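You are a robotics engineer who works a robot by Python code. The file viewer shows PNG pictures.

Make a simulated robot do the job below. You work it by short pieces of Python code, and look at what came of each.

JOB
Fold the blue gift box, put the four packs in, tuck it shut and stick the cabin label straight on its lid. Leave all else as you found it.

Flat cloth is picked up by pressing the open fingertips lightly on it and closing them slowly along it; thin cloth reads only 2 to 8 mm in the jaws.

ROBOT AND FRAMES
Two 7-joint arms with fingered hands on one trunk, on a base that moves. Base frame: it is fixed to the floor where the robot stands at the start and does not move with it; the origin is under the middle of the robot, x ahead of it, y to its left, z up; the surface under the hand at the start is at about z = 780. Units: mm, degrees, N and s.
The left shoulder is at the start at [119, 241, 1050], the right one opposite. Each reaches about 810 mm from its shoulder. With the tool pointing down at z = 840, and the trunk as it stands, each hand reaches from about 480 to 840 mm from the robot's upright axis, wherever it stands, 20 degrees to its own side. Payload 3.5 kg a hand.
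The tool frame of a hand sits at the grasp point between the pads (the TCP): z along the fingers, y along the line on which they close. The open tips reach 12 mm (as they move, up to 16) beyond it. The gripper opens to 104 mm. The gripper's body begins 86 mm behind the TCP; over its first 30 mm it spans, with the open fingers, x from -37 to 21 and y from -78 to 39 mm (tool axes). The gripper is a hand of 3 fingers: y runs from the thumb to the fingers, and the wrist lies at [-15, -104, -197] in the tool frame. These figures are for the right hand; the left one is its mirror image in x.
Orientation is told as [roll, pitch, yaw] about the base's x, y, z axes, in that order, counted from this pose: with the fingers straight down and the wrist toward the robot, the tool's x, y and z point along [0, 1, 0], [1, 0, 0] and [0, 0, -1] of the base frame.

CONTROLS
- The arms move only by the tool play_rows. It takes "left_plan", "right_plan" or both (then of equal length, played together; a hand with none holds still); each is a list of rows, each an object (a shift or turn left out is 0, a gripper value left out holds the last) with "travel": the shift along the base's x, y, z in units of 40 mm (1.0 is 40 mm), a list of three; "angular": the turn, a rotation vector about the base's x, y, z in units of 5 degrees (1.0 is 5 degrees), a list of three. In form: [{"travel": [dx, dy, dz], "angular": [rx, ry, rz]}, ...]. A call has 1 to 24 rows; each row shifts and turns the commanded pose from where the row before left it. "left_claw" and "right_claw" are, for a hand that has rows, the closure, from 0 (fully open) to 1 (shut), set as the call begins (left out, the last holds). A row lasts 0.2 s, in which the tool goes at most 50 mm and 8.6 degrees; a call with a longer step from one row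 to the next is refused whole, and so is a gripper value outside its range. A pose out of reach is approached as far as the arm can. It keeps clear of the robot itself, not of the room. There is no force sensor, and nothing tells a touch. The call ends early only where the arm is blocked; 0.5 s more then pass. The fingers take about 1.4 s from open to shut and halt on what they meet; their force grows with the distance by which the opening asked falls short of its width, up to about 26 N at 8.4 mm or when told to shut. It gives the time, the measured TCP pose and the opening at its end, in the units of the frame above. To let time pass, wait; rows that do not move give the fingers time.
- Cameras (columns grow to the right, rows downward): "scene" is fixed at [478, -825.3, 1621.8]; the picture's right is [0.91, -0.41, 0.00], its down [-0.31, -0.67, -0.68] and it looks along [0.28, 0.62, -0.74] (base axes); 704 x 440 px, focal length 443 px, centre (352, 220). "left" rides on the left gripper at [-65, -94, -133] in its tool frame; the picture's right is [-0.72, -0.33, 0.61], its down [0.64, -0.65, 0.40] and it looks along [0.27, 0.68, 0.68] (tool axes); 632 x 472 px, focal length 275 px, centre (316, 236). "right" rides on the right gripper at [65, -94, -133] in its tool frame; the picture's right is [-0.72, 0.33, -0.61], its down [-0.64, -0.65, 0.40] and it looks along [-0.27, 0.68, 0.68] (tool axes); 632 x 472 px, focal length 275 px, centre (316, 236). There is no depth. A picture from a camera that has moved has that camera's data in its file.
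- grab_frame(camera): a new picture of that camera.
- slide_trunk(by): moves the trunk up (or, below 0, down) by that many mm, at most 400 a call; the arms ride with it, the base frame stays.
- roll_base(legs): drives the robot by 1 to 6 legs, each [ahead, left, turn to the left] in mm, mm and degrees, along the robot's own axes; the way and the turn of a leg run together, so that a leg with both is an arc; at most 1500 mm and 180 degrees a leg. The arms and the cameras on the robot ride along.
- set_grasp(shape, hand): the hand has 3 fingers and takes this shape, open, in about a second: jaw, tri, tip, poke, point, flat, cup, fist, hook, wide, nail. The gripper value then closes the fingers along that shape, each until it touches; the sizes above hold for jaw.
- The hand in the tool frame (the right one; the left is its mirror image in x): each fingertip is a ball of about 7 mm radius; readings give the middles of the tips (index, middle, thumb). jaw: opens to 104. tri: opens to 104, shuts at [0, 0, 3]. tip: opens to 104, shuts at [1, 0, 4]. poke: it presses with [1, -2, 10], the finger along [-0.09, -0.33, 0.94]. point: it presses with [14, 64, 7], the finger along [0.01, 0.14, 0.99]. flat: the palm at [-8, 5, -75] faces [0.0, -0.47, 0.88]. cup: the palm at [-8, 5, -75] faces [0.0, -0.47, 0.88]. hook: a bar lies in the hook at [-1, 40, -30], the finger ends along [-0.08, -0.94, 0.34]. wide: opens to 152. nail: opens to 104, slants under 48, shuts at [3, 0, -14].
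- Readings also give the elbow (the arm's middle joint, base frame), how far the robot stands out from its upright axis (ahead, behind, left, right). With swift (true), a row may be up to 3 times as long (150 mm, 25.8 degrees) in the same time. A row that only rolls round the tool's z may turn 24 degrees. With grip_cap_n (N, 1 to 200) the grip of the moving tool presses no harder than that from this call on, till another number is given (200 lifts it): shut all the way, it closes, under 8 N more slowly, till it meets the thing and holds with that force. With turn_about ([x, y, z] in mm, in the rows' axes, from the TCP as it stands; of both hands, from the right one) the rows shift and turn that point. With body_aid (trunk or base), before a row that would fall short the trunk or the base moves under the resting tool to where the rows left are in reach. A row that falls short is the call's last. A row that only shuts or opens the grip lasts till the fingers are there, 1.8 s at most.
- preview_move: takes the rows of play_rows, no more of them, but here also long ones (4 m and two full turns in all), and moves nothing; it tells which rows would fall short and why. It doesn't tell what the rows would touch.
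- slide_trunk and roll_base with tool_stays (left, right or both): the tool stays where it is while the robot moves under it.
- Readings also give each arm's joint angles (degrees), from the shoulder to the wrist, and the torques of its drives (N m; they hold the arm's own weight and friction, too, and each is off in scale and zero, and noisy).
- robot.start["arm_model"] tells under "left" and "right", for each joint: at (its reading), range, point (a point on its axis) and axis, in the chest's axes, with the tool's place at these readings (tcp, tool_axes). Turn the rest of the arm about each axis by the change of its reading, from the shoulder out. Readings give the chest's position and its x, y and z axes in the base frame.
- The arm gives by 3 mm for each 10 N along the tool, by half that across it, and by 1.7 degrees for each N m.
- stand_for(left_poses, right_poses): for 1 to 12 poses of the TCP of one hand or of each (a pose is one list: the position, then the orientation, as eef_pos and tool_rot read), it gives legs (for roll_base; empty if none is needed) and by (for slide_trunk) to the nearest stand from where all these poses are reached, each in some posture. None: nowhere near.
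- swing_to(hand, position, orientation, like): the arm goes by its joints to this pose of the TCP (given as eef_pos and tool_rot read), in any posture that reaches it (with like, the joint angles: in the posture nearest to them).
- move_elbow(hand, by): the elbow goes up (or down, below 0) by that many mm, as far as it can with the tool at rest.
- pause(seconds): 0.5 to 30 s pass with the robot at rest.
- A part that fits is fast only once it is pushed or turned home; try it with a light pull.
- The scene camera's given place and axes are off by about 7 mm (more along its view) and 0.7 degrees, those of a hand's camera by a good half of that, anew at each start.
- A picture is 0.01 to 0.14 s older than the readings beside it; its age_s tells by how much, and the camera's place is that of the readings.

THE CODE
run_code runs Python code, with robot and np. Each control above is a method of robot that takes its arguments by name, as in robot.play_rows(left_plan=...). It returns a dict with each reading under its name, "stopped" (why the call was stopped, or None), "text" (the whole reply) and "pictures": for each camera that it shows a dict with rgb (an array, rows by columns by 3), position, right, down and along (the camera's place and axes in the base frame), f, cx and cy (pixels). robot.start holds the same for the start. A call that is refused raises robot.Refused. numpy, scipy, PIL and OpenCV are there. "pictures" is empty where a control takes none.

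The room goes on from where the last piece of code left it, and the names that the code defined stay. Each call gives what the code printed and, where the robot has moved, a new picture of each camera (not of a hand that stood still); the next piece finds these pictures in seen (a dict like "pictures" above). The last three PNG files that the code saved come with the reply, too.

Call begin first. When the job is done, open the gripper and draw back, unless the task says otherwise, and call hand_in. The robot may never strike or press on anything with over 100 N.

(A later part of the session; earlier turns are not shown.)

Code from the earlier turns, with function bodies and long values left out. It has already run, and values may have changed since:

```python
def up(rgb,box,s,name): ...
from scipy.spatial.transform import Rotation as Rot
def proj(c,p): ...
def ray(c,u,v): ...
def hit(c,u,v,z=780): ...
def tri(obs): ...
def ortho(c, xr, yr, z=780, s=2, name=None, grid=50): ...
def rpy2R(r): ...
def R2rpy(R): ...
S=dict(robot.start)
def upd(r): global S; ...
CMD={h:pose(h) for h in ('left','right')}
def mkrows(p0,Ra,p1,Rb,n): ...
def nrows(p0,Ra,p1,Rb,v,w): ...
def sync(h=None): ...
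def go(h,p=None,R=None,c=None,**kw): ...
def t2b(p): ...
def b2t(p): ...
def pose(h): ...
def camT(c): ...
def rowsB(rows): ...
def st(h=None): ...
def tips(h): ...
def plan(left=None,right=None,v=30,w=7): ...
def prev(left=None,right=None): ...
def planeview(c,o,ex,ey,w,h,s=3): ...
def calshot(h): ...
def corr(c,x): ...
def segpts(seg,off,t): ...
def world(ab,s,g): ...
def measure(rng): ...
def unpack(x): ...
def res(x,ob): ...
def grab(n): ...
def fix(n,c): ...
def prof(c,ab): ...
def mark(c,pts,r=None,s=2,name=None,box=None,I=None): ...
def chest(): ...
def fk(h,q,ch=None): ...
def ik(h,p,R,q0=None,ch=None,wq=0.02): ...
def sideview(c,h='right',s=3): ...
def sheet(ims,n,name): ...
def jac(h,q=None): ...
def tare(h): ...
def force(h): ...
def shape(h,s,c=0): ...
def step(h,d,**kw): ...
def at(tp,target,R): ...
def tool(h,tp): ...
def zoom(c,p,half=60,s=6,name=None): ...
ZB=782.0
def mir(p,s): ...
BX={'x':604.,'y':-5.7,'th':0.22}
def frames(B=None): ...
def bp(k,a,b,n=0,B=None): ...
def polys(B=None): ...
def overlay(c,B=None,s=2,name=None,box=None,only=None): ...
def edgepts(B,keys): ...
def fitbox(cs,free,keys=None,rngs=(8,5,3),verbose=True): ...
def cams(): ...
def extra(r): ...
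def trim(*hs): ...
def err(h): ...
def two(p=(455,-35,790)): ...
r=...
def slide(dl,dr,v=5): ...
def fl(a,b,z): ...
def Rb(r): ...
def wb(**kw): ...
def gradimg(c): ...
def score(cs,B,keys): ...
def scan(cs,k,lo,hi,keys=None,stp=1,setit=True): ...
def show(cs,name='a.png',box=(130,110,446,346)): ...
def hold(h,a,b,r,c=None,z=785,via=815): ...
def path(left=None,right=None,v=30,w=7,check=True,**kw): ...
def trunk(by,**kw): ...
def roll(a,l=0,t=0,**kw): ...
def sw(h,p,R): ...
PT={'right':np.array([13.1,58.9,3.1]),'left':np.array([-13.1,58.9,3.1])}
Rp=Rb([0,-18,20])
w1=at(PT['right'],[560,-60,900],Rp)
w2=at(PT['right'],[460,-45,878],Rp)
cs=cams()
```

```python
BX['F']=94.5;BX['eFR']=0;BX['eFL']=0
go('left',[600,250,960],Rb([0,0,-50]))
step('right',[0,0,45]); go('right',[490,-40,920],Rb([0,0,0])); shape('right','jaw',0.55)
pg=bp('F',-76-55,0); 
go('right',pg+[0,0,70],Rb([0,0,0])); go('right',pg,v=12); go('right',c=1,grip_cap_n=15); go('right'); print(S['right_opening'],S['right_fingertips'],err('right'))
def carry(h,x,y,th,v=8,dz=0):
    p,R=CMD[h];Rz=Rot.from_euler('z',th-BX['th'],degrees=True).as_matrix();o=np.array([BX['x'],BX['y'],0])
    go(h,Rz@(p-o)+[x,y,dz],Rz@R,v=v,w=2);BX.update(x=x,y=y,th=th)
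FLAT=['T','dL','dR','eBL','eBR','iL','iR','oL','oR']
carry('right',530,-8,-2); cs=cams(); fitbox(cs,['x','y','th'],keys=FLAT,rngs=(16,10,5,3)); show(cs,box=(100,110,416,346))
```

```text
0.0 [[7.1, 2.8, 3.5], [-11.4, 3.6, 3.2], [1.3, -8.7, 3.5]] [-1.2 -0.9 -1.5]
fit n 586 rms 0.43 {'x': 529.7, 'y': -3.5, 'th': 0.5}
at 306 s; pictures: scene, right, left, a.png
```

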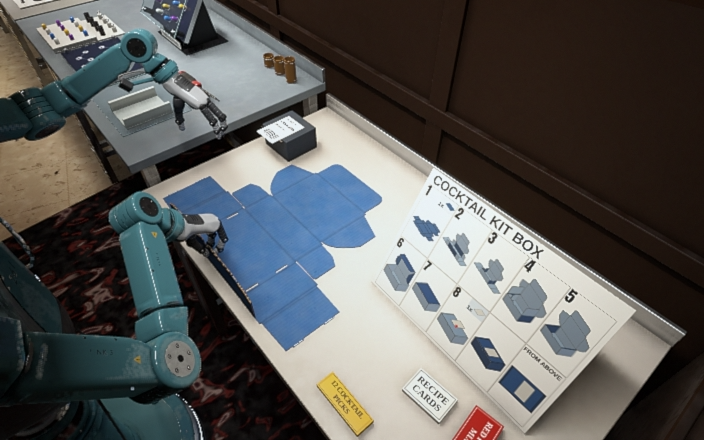

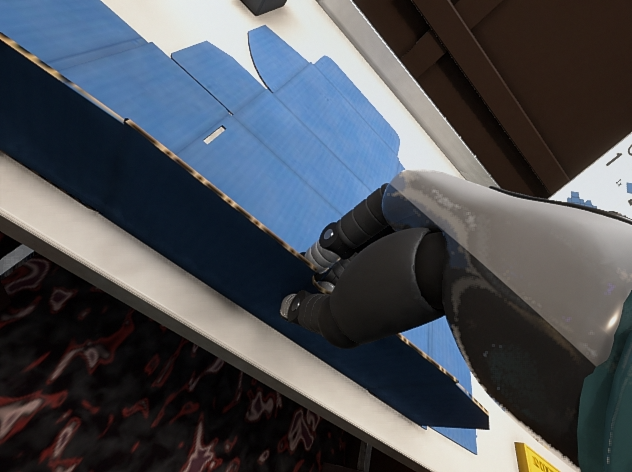

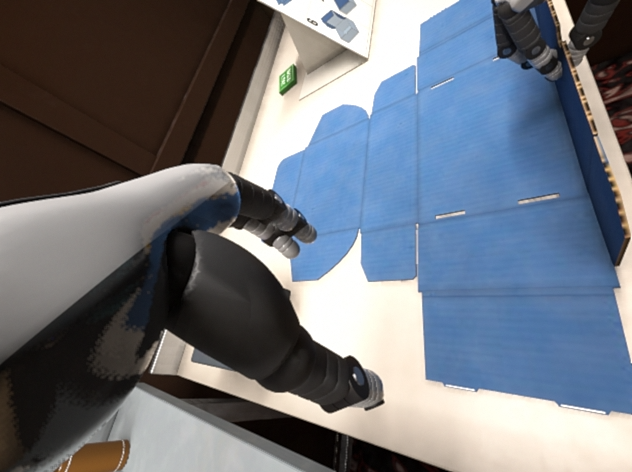

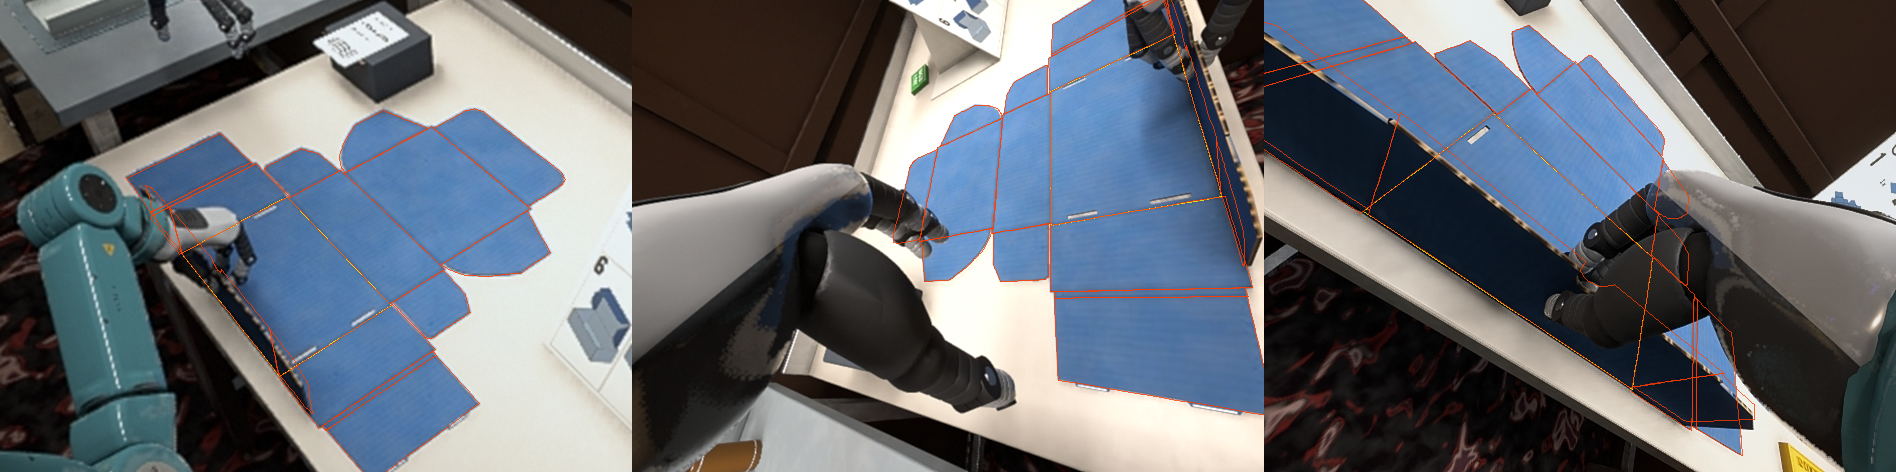

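```python
carry('right',476,-5,0); cs=cams(); fitbox(cs,['x','y','th'],keys=FLAT,rngs=(16,10,5,3))
go('right',c=0.6); go('right'); step('right',[0,0,50],v=15); st('right')
cs=cams(); fitbox(cs,['x','y','th'],keys=FLAT); scan(cs,'F',84,110,['F','eFL','eFR']); show(cs,box=(100,110,416,346))
FT={'right':np.array([-11,105.4,-19.5]),'left':np.array([11,105.4,-19.5])}
for ph,r,pi in ((0,146,-38),(30,140,-38),(60,125,-38),(90,85,-30),(133,55,-5)):
    pt=np.array([BX['x']+76.5,-20,ZB])+r*np.array([-np.cos(np.radians(ph)),0,np.sin(np.radians(ph))])
    w=at(FT['right'],pt,rpy2R([0,pi,45])); q,e=ik('right',*w); print(ph,sw('right',*w),q.round(),round(e,1),fk('right',q)[2][3].round())
```

```text
fit n 508 rms 0.37 {'x': 475.3, 'y': -1.6, 'th': 3.1}
right pos [405.   -6.7 885. ] rpy [-0.2  0.1 -2.6] err [ 0.3 -0.2 -1.8] 0.3 open 40.2 q [52.4, 11.3, -72.4, 122.7, 11.0, -115.3, 78.7] elb [ 300. -274.  977.]
fit n 540 rms 0.46 {'x': 475.3, 'y': -1.1, 'th': 3.2}
F [(88.0, 29.9), (103.0, 14.2), (109.0, 12.5)]
0 (414, array([ 215., -217.,  793.])) [  61.   32. -140.  101.  -69.  -66.  132.] 0.0 [ 283. -384. 1007.]
30 (358, array([ 239., -217.,  863.])) [  56.   47. -117.  116.  -67.  -47.  117.] 0.0 [ 238. -446. 1024.]
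60 (356, array([ 298., -217.,  901.])) [ 25.  48. -65. 116. -39. -17.  77.] 0.1 [ 158. -448.  976.]
90 (389, array([ 364., -214.,  916.])) [ 45.  46. -78. 108. -14. -19.  66.] 0.0 [ 224. -440. 1005.]
133 (410, array([ 434., -181.,  981.])) [ 56.  39. -74. 102.  42. -45.  21.] 0.0 [ 275. -409. 1020.]
at 311 s; pictures: scene, right, a.png
```

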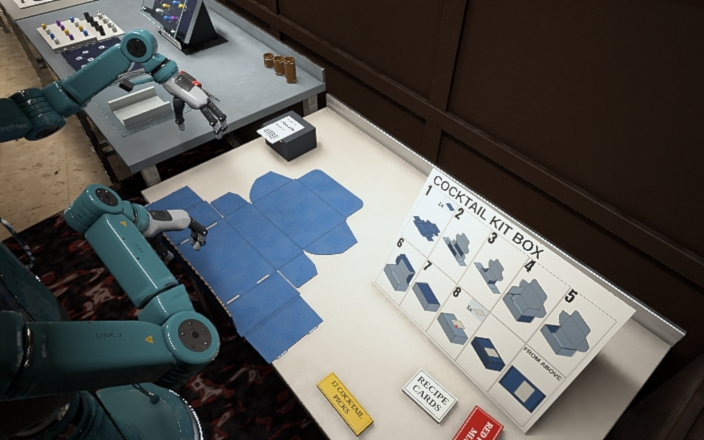

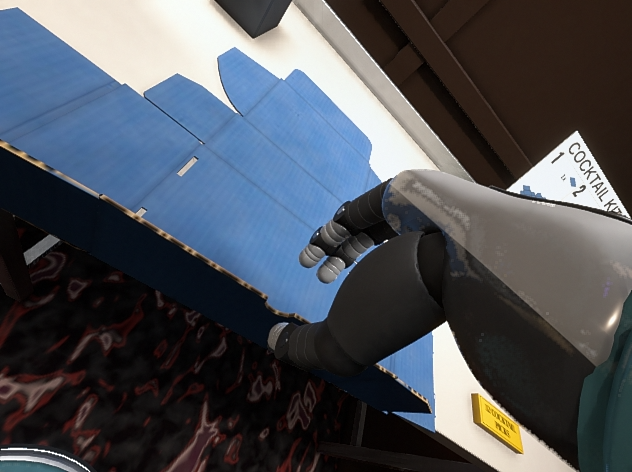

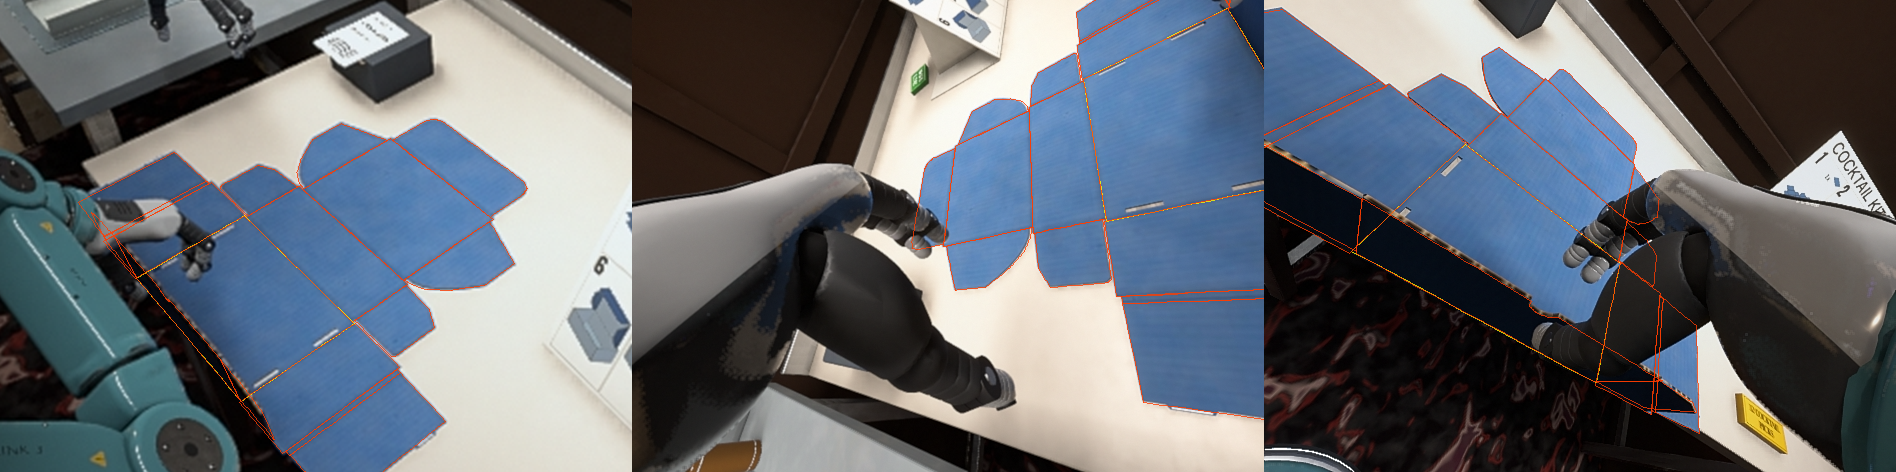

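```python
go('right',[430,-200,910],rpy2R([0,-5,30]))
roll(110,80); 
shape('left','flat'); shape('right','flat'); st()
RH=Rb([0,-15,-110])
wl=at(FT['left'],fl(150,100,789),RH); print(sw('left',*wl)); q,e=ik('left',*wl); print(q.round(),e,fk('left',q)[2][3].round())
prev(left=[(wl[0]+[0,0,80],RH),wl])
RP=Rb([0,-38,58]); wr=at(FT['right'],fl(-70,85,770),RP); print(sw('right',*wr))
prev(right=[(wr[0]+[-30,-30,130],RP),(wr[0]+[-30,0,0],RP),wr])
```

```text
base [120.  75.   0.] -0.1 chest [ 173.   80. 1187.]
left pos [710.9 328.9 962. ] rpy [ -0.1   0.1 -54.7] err [0.  0.1 0.5] 0.1 open 0.2 q [61.1, 36.1, -29.1, 80.5, 71.4, -84.8, -31.6] elb [ 412.  485. 1052.]
right pos [ 540.7 -119.7  908.7] rpy [-0.3 -4.7 29.7] err [0.  0.  0.3] 0.0 open 0.0 q [48.7, 66.8, -56.4, 137.0, 42.8, -60.2, 40.0] elb [ 298. -428. 1088.]
(574, array([695., 343., 906.]))
[  56.   11.  -31.   32.   81.  -89. -108.] 0.06814017134904062 [ 433.  360. 1003.]
every row is in reach
left fingertips at the last pose, as now bent (base frame): [[554.0, 50.0, 791.0], [577.0, 38.0, 788.0], [527.0, 94.0, 802.0]]
(411, array([ 272., -162.,  781.]))
right hand would fall short: row 1 (row 1: joint 4 at its end (1 is at the shoulder); short by 194.0 mm and 34.0 degrees; another posture of the arm reaches the last pose; with body_aid the robot looks for a place from which the rows are in reach)
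right fingertips at the last pose, as now bent (base frame): [[348.0, -50.0, 765.0], [372.0, -46.0, 759.0], [305.0, -88.0, 758.0]]
at 316 s; pictures: scene, right, left
```

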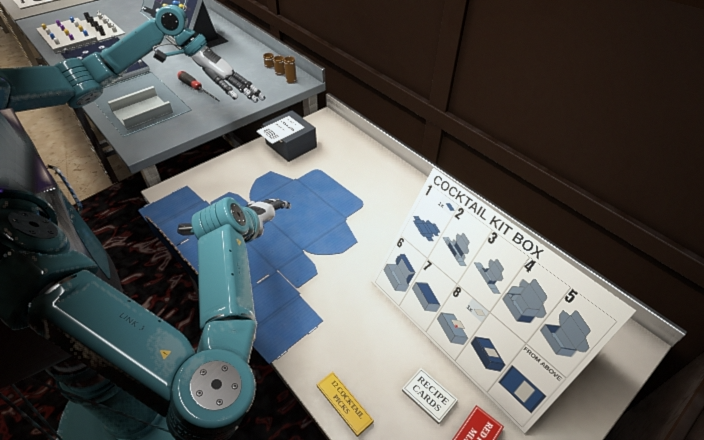

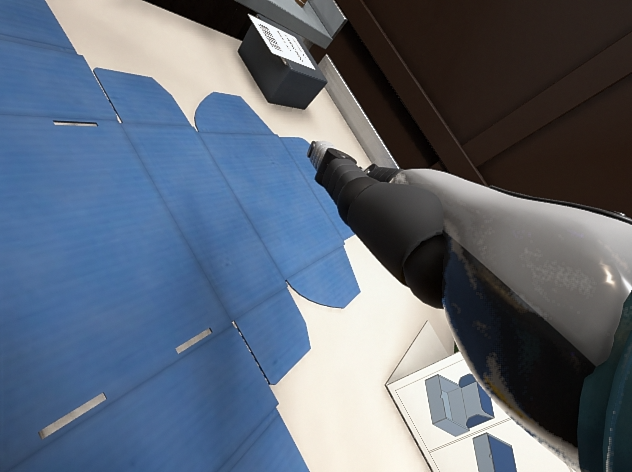

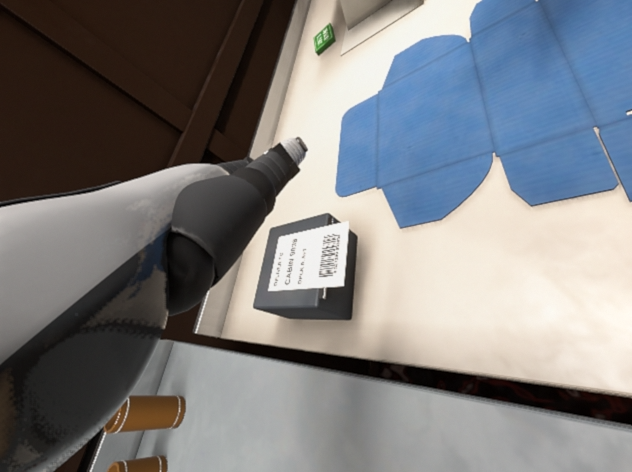

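```python
def fw(h,t,R): return at(FT[h],t,R)
Wp=[fw('right',[520,0,905],RP),fw('right',[372,-40,897],RP),fw('right',[372,-40,770],RP),fw('right',[370,80,770],RP),wr]
prev(right=Wp)
RP2=Rb([0,-38,72])
Wp2=[fw('right',[520,0,905],RP2),fw('right',[375,-40,897],RP2),fw('right',[375,-40,770],RP2),fw('right',[370,80,770],RP2),fw('right',fl(-70,85,770),RP2)]
prev(right=Wp2)
```

```text
every row is in reach
right fingertips at the last pose, as now bent (base frame): [[348.0, -50.0, 765.0], [372.0, -46.0, 759.0], [305.0, -88.0, 758.0]]
every row is in reach
right fingertips at the last pose, as now bent (base frame): [[350.0, -56.0, 765.0], [372.0, -46.0, 759.0], [317.0, -103.0, 758.0]]
at 316 s; pictures: scene
```

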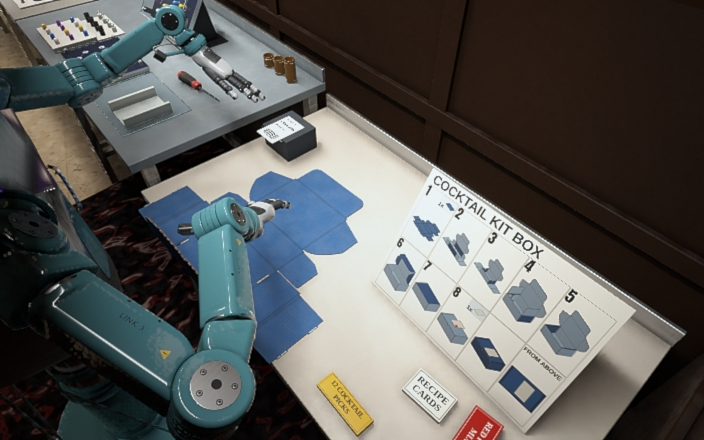

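```python
RP=Rb([0,-38,60])
path(right=[fw('right',[520,0,950],RP),fw('right',[440,-60,945],RP),fw('right',[368,-60,900],RP)],v=20); st('right')
path(right=[fw('right',[368,-40,770],RP)],v=15); st('right')
path(left=[(wl[0]+[0,0,70],RH)],v=20); trim('left','right')
path(left=[(wl[0]+[0,0,10],RH)],v=12); print(tips('left').round(1))
for i in range(4):
    step('left',[0,0,-5],v=4); print(err('left'),tips('left')[:,2].round(1),S['left_fingertips'][1])
st('left')
```

```text
right pos [ 325.4 -117.3  819.1] rpy [ -0.1 -37.9  63.1] err [-0.7  1.1 -0.6] 0.2 open 0.0 q [12.7, 86.9, -83.2, 126.0, 38.9, 35.9, -14.2] elb [ 197. -459. 1140.]
right pos [325.6 -99.4 689.3] rpy [  0.1 -38.   63.2] err [-0.5 -1.  -0.4] 0.1 open 0.0 q [11.8, 63.5, -84.7, 97.3, 32.6, 41.1, -10.5] elb [ 207. -417. 1024.]
trim left [ 0.4  0.3 -1.8]
trim right [-0.9 -1.5  0.2]
[[601.1 122.5 801.6]
 [619.7 105.6 798.8]
 [586.1 173.3 812.8]]
[-1.4 -0.1  2. ] [798.4 795.6 809.7] [10.4, 105.9, -18.9]
[ 0.7 -0.   1.9] [793.3 790.5 804.5] [10.4, 105.9, -18.9]
[-0.5  0.4  1.9] [788.8 788.3 799.7] [10.8, 107.0, -21.0]
[-0.4 -0.8  3.3] [787.9 788.6 796.5] [11.1, 109.2, -23.7]
left pos [636.6 202.1 736.2] rpy [ 1.000e-01 -1.570e+01 -1.067e+02] err [-0.4 -0.8  3.3] 0.7 open 0.2 q [57.4, 10.7, -35.4, 28.4, 86.0, -86.8, -110.2] elb [ 437.  356. 1008.]
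at 333 s; pictures: scene, right, left
```

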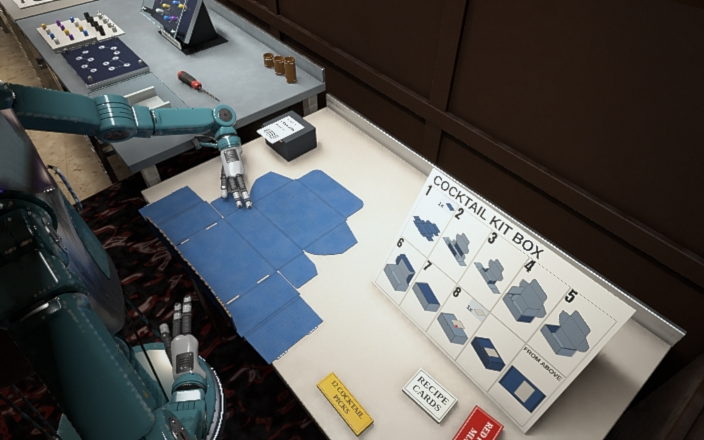

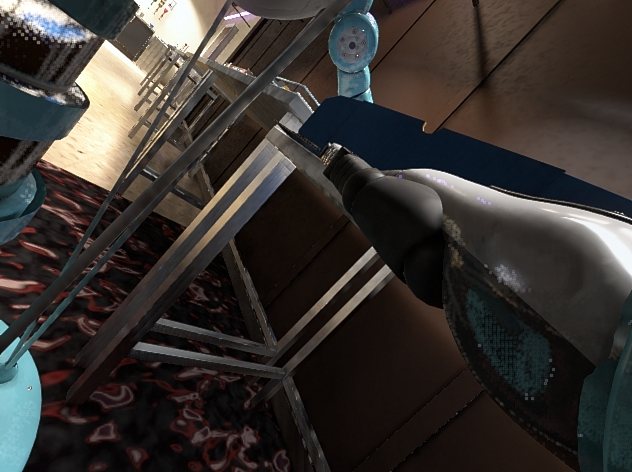

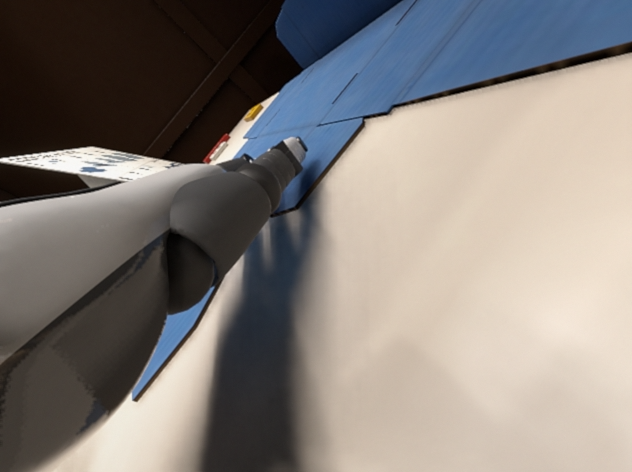

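```python
step('left',[0,0,-6],v=3); print(err('left'),tips('left')[:,2].round(1))
def fo(ph,r,b,n=-8):
    # point on the floor's underside when the floor is folded up by ph about the back hinge
    p=np.radians(ph);a=76.5-r*np.cos(p)+n*np.sin(p);z=r*np.sin(p)+n*np.cos(p)
    q=fl(a,b,ZB+z);return q
path(right=[fw('right',[372,70,769],RP),fw('right',fl(-66,75,769),RP)],v=10); print(tips('right').round(1),err('right'))
path(right=[fw('right',fo(ph,r,75),RP) for ph,r in ((0,143),(6,143),(15,141),(25,139),(35,136),(45,133))],v=8); print(tips('right').round(1),err('right'),err('left'))
def floorover(ph,lift=0):
    B=dict(BX);p=np.radians(ph);th=np.radians(BX['th']);d=76.5-76.5*np.cos(p)
    B.update(x=BX['x']+d*np.cos(th),y=BX['y']+d*np.sin(th),dz=76.5*np.sin(p),ry=ph,B=ph);return B
cs=cams(); B=floorover(45); sheet([overlay(cs[0],B,s=2,box=(100,110,416,346)),overlay(cs[1],B,s=1),overlay(cs[2],B,s=1)],3,'a.png')
```

```text
[-0.1 -1.8  9.1] [787.7 787.2 796.6]
[[379.3  73.8 763.7]
 [405.9  73.6 768.1]
 [334.4  46.  759.3]] [-0.4  2.7 -0.3]
[[422.3  72.8 862.9]
 [447.   72.7 870.2]
 [376.1  44.8 859.4]] [-1.  -0.9 -1.5] [-0.5 -3.9 11.3]
at 341 s; pictures: scene, right, left, a.png
```

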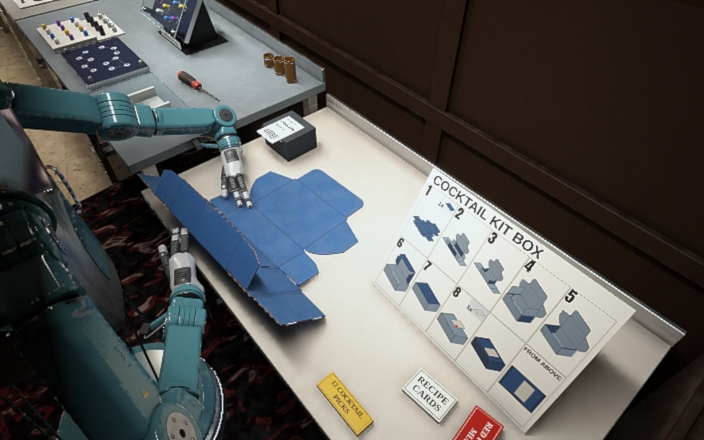

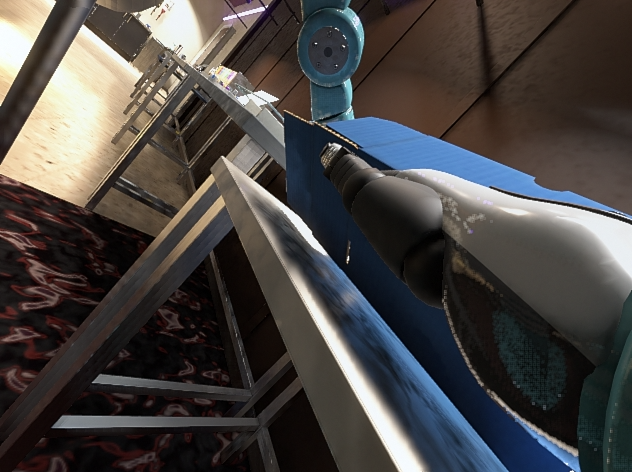

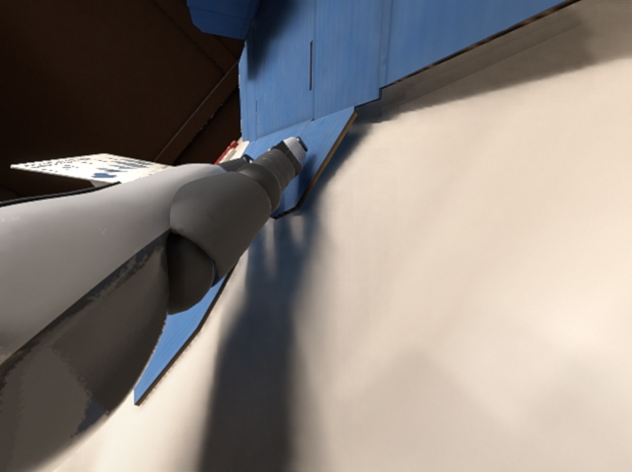

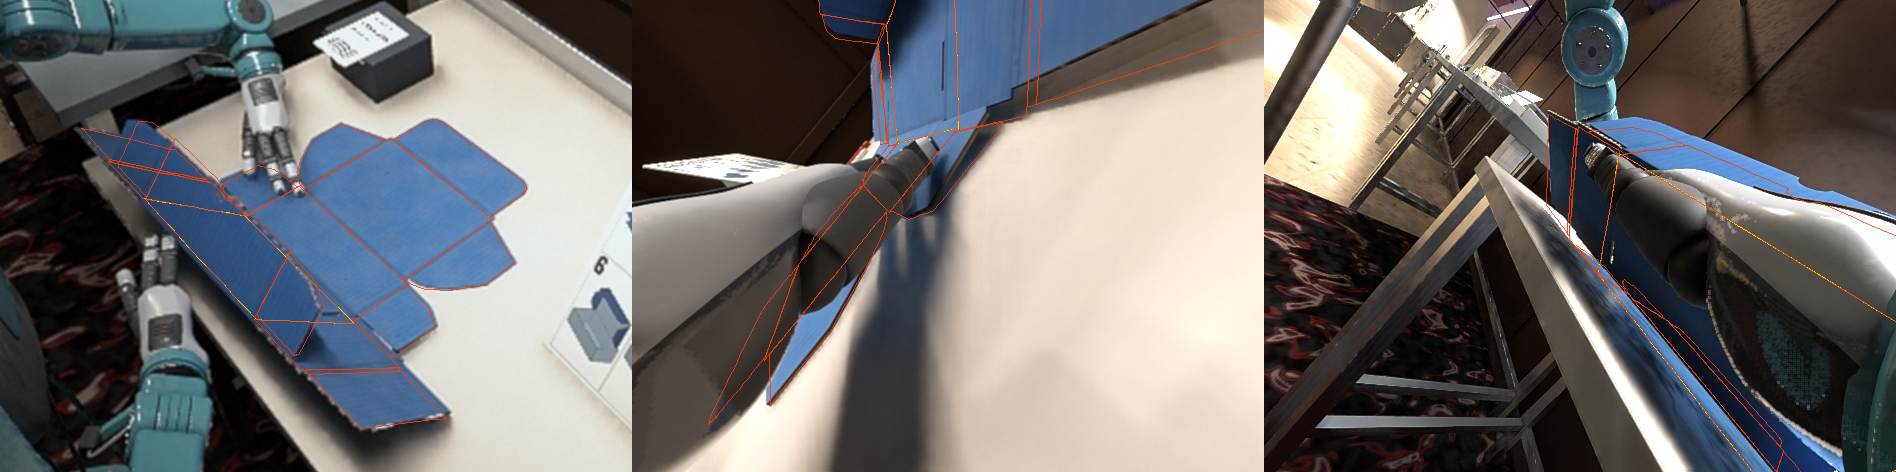

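```python
seq=((55,128,-36),(65,122,-33),(75,115,-30),(85,108,-26),(95,102,-22),(105,96,-18))
path(right=[fw('right',fo(ph,r,75),Rb([0,pi,55])) for ph,r,pi in seq],v=8); print(tips('right').round(1),err('right'),err('left'));st('right')
cs=cams(); B=floorover(105); sheet([overlay(cs[0],B,s=2,box=(100,110,416,346)),overlay(cs[1],B,s=1),overlay(cs[2],B,s=1)],3,'a.png')
```

```text
[[539.9  81.1 877.3]
 [565.3  79.7 877.8]
 [492.2  58.1 888.2]] [ 0.6 -0.3  1.1] [ 0.1 -3.7  9.1]
right pos [506.2   4.4 826.8] rpy [ -0.3 -18.1  58.6] err [ 0.6 -0.3  1.1] 0.5 open 0.0 q [13.1, 37.7, -34.7, 125.8, 45.7, -49.5, -13.7] elb [ 236. -334.  936.]
at 345 s; pictures: scene, right, a.png
```

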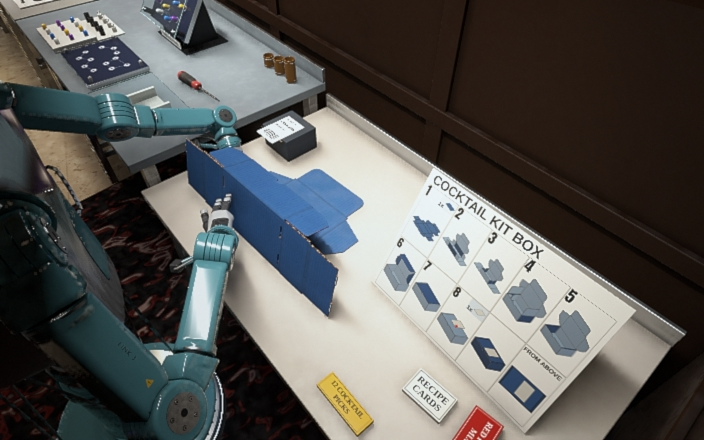

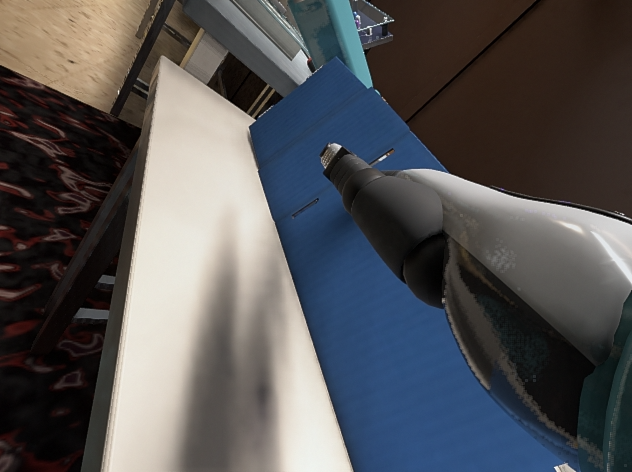

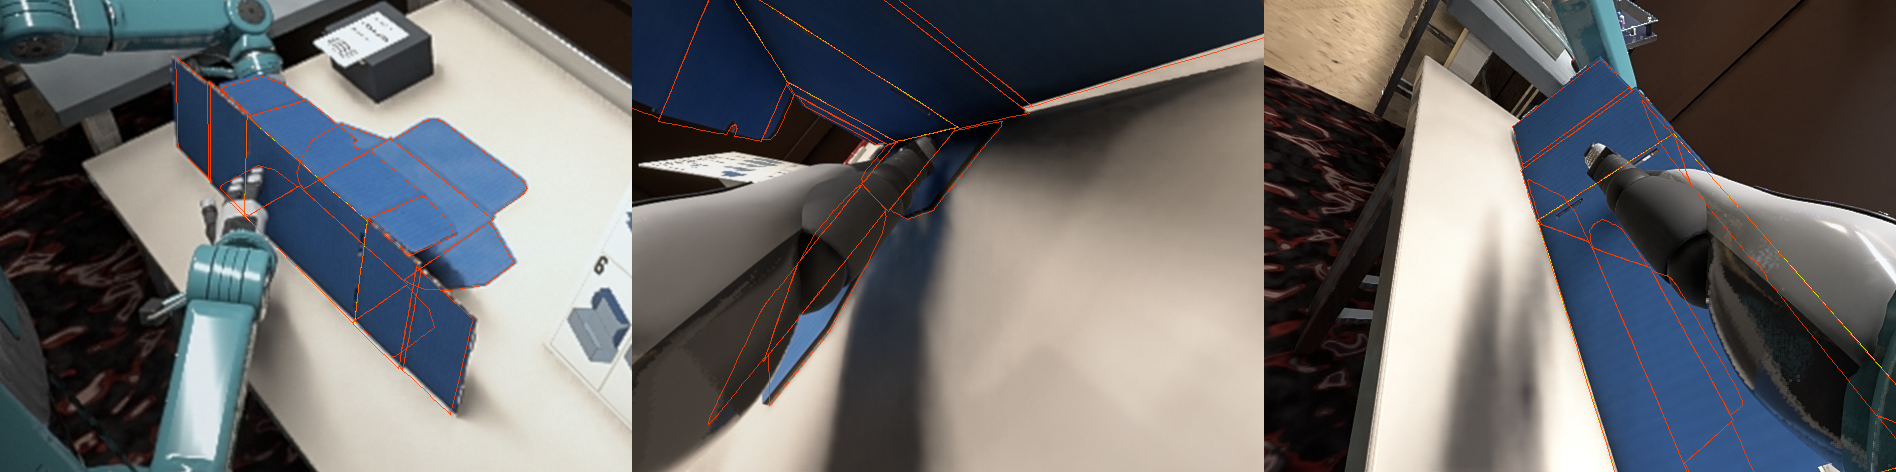

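```python
def scanfo(cs,lo,hi):
    a=np.arange(lo,hi+.1,1);s=np.array([score(cs,floorover(x),['F','iL','iR','oR','oL','eFR','eFL']) for x in a])
    pk=[i for i in np.argsort(-s) if (i==0 or s[i]>=s[i-1]) and (i==len(s)-1 or s[i]>=s[i+1])][:3]
    print([(float(a[i]),round(float(s[i]),1)) for i in pk]);return a[pk[0]]
def showB(cs,B,name='a.png',box=(100,110,416,346)): sheet([overlay(cs[0],B,s=2,box=box),overlay(cs[1],B,s=1),overlay(cs[2],B,s=1)],3,name)
seq=((113,93,-15),(121,90,-12),(129,87,-10),(135,85,-8))
path(right=[fw('right',fo(ph,r,75),Rb([0,pi,55])) for ph,r,pi in seq],v=6); print(err('right'),err('left'))
cs=cams(); ph=scanfo(cs,115,145); showB(cs,floorover(ph))
seq=((125,88,-11),(115,92,-15),(105,96,-18),(95,100,-22),(85,104,-25),(72,108,-28))
path(right=[fw('right',fo(ph,r,75),Rb([0,pi,55])) for ph,r,pi in seq],v=8)
cs=cams(); ph=scanfo(cs,70,110); showB(cs,floorover(ph),'b.png')
```

```text
[-1.3  1.6  0.9] [ 0.2 -3.6  9. ]
[(131.0, 56.3), (143.0, 36.8), (145.0, 36.5)]
[(89.0, 65.1), (72.0, 54.7), (82.0, 35.7)]
at 351 s; pictures: scene, right, a.png, b.png
```

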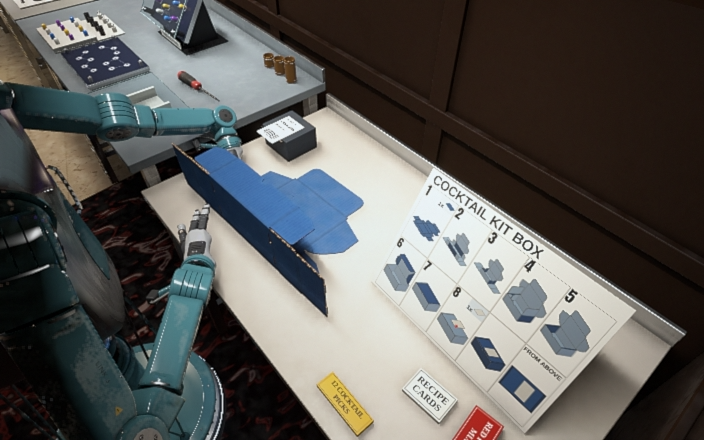

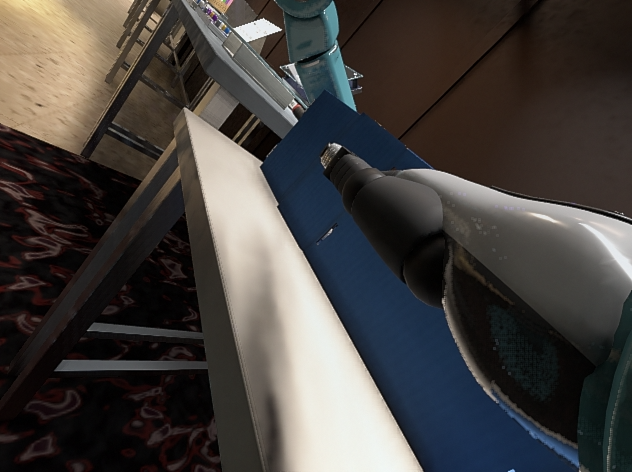

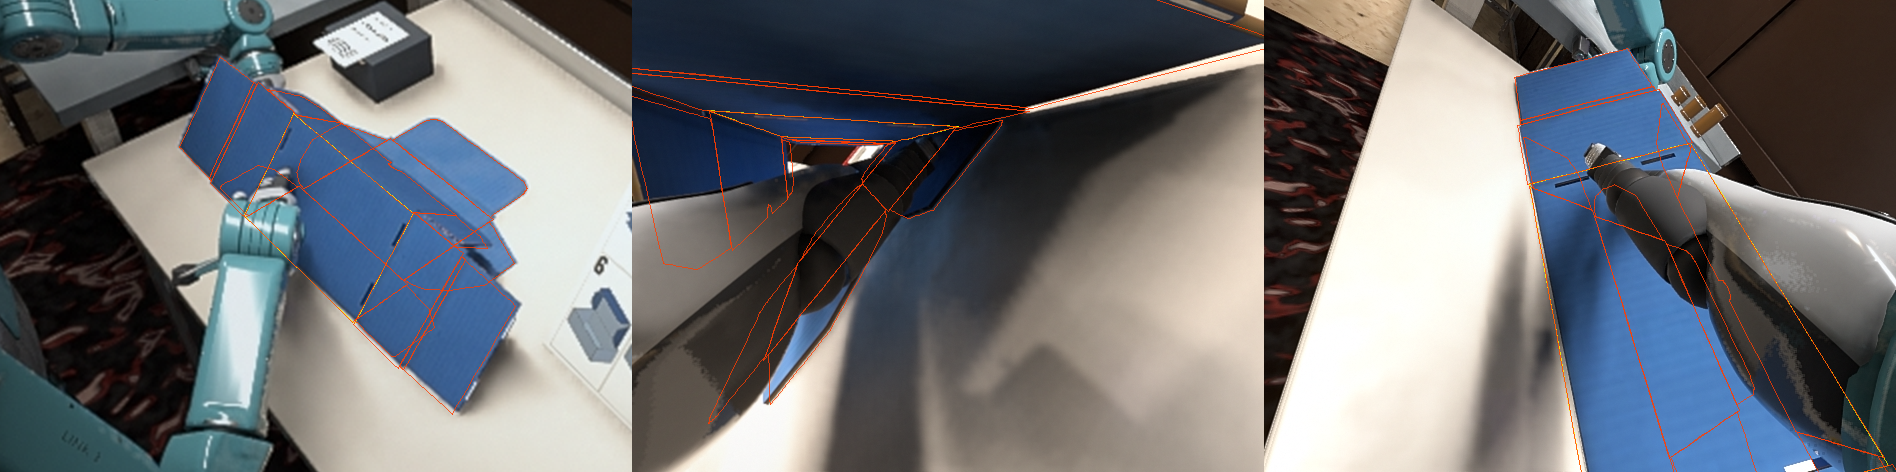

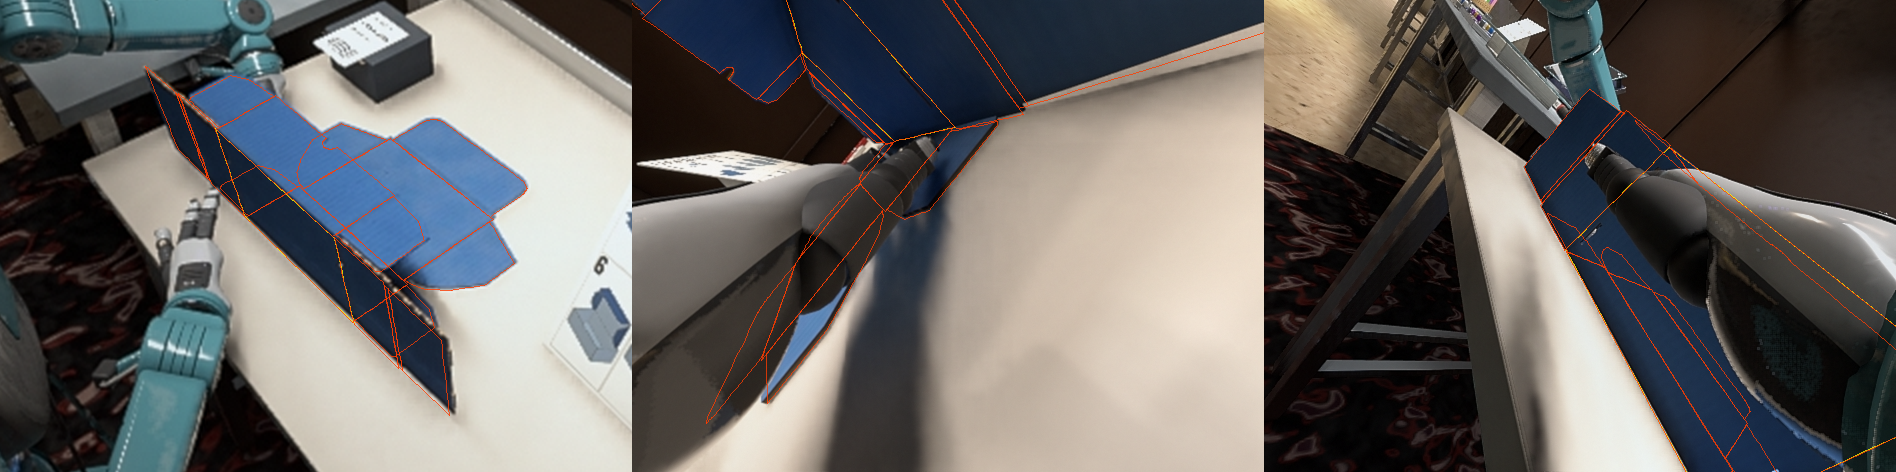

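```python
step('left',[0,0,35],v=6)
path(left=[fw('left',[612,235,835],Rb([0,-13,-104])),fw('left',[610,240,990],Rb([0,-10,-95]))],v=20); st('left')
roll(-130,-60); st()
cs=cams(); ph=scanfo(cs,75,105); showB(cs,floorover(ph))
```

```text
left pos [599.9 340.4 953.9] rpy [  0.2  -9.9 -92.1] err [-2.3 -0.3  1.4] 0.3 open 0.0 q [49.1, 44.3, -21.0, 88.4, 98.5, -97.0, -63.8] elb [ 363.  523. 1033.]
 base [-10.  17.   0.] -0.3 chest [  43.   20. 1188.]
left pos [470.2 279.1 952.5] rpy [  0.2 -10.1 -92.1] err [0. 0. 0.] 0.0 open 0.0 q [49.0, 44.3, -21.0, 88.2, 98.5, -97.0, -64.0] elb [ 231.  462. 1032.]
right pos [321.1 -50.4 814.2] rpy [  0.  -28.2  57.9] err [0. 0. 0.] 0.0 open 0.0 q [-3.0, 42.6, -33.7, 129.4, 45.1, -29.3, -20.7] elb [  36. -410.  951.]
[(87.0, 68.8), (75.0, 61.2), (98.0, 34.9)]
at 358 s; pictures: scene, right, left, a.png
```

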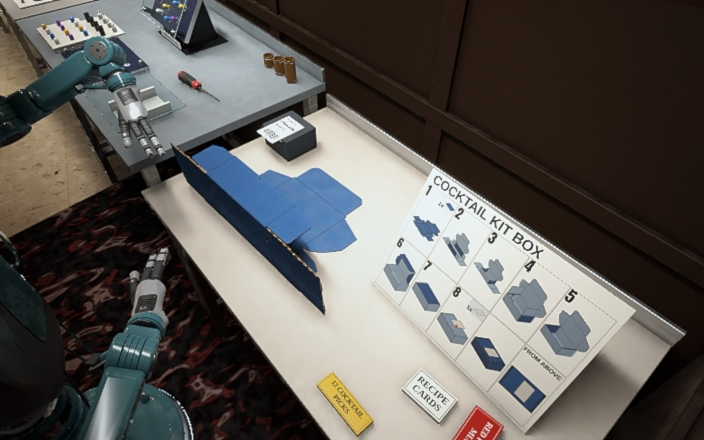

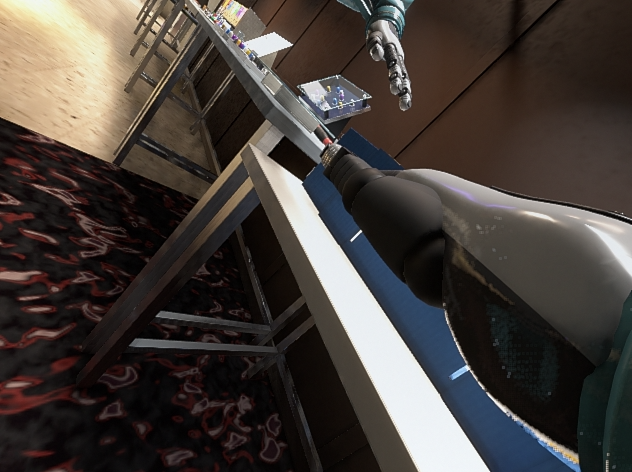

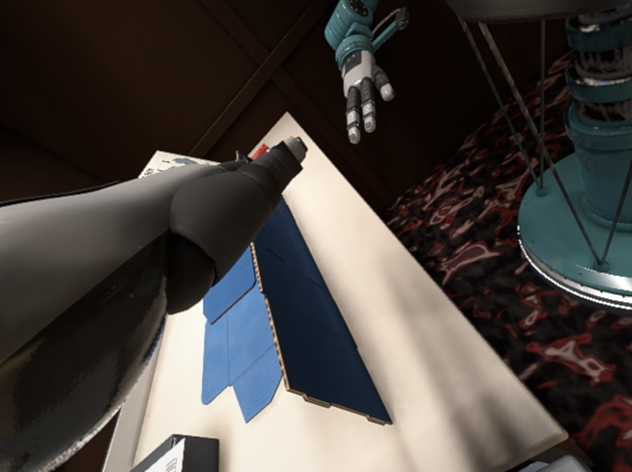

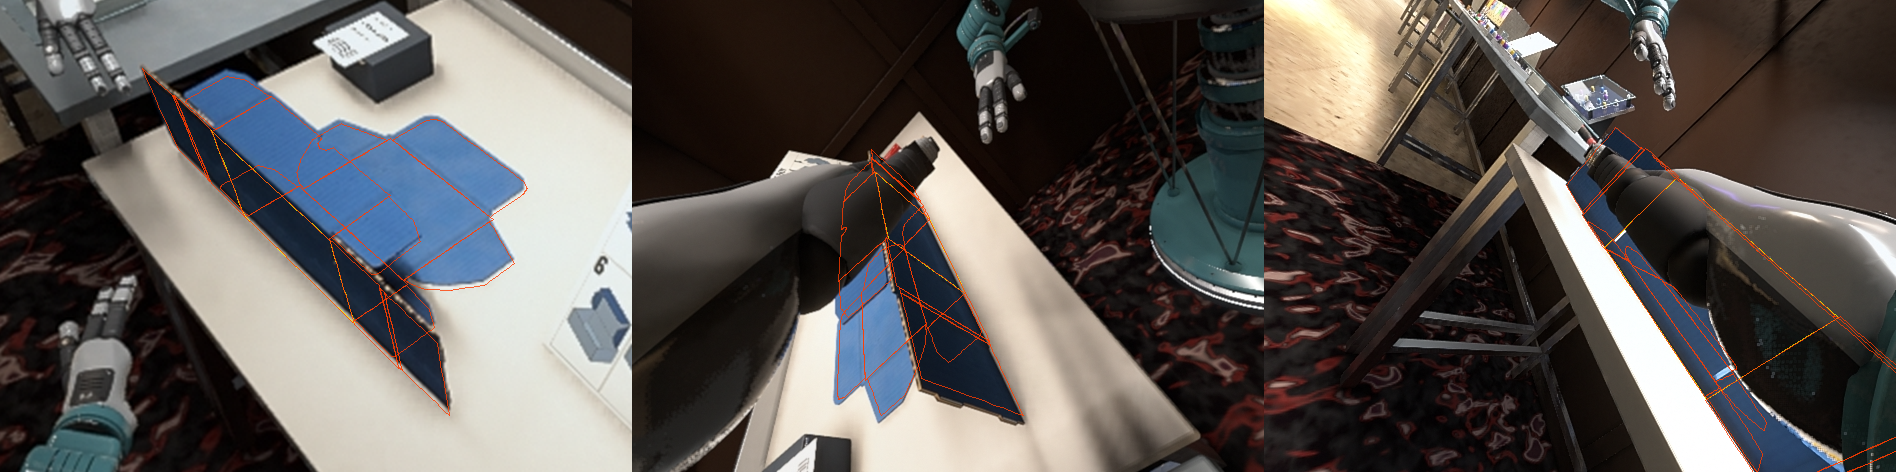

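```python
def fitfo(cs,ph,keys=('T','dL','dR','iL','iR','oR','eBR')):
    global BX
    B0=dict(BX);BX=floorover(ph);fitbox(cs,['x','y','th'],keys=list(keys),rngs=(8,5,3));B1=BX
    d=76.5-76.5*np.cos(np.radians(ph));th=np.radians(B1['th']);BX=B0;BX.update(x=B1['x']-d*np.cos(th),y=B1['y']-d*np.sin(th),th=B1['th']);print({k:round(BX[k],1) for k in('x','y','th')})
fitfo(cs,88); ph=scanfo(cs,80,100)
shape('left','point')
RL0=Rb([0,0,-65])
def Ryb(a):
    th=np.radians(BX['th']);return Rot.from_rotvec(np.array([-np.sin(th),np.cos(th),0])*a,degrees=True).as_matrix()
def edgeF(ph,gap=8,depth=9,b=-28): return bp('F',-159-gap,b,depth,floorover(ph))
w0=at(PT['left'],edgeF(ph,22,9),RL0)
path(left=[(CMD['left'][0]+[0,-40,50],RL0),(w0[0]+[0,0,50],RL0)]); path(left=[w0],v=12)
RS=Rb([0,-18,35])
path(right=[fw('right',fo(88,40,-28,-30),RS),fw('right',fo(88,12,-28,-10),RS)],v=15); st()
cs=cams(); showB(cs,floorover(ph))
```

```text
fit n 315 rms 0.81 {'x': 553.0, 'y': 9.7, 'th': 3.3}
{'x': np.float64(479.3), 'y': np.float64(5.5), 'th': np.float64(3.3)}
[(86.0, 80.0), (98.0, 37.0)]
left pos [635.3  44.5 939.4] rpy [ -0.2   0.1 -61.8] err [-0.2 -0.9  0.1] 0.2 open 0.0 q [75.6, 4.4, -43.0, 49.7, 62.0, -73.3, -32.8] elb [ 349.  260. 1088.]
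right pos [465.3 -67.1 742.6] rpy [ -0.2 -17.9  38.5] err [-0.8  1.4  0.1] 0.3 open 0.0 q [12.4, 21.2, -29.6, 102.6, 28.8, -40.8, -10.3] elb [ 104. -317.  902.]
at 367 s; pictures: scene, right, left, a.png
```

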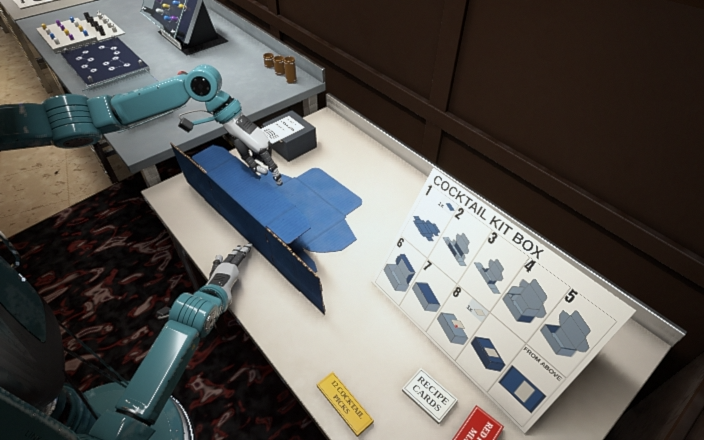

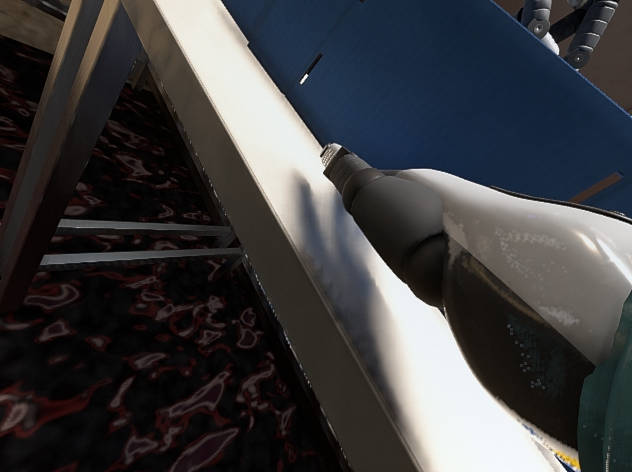

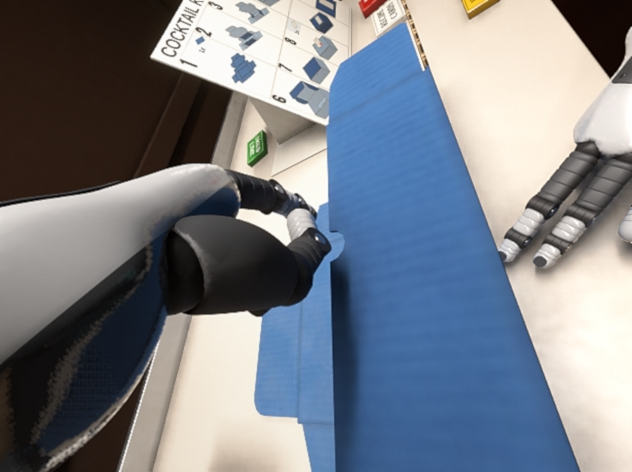

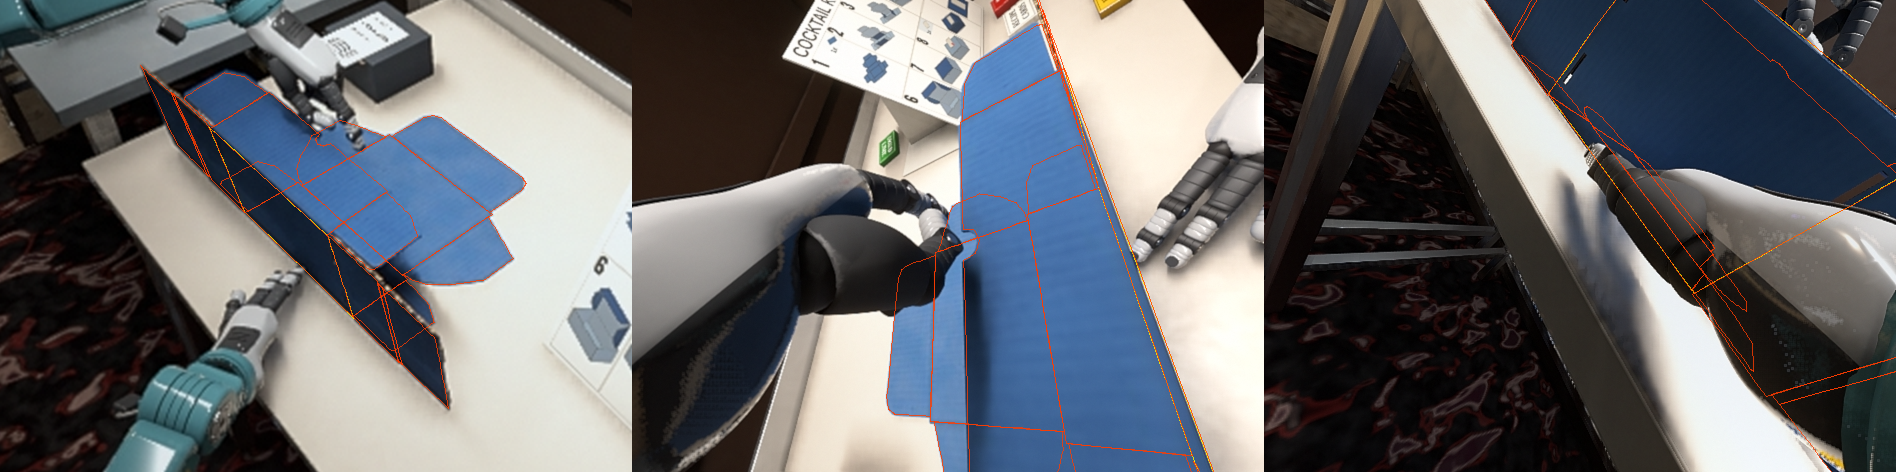

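```python
def Lpull(ph): return at(PT['left'],edgeF(ph,7,9),Ryb(-0.7*(86-ph))@RL0)
path(left=[Lpull(p) for p in (86,80,74,68,62)],v=5,w=3); print(err('left'))
cs=cams(); ph=scanfo(cs,50,90); showB(cs,floorover(ph))
```

```text
[-1.2 -0.4  1.8]
[(63.0, 44.7), (54.0, 27.2), (83.0, 19.1)]
at 372 s; pictures: scene, left, a.png
```

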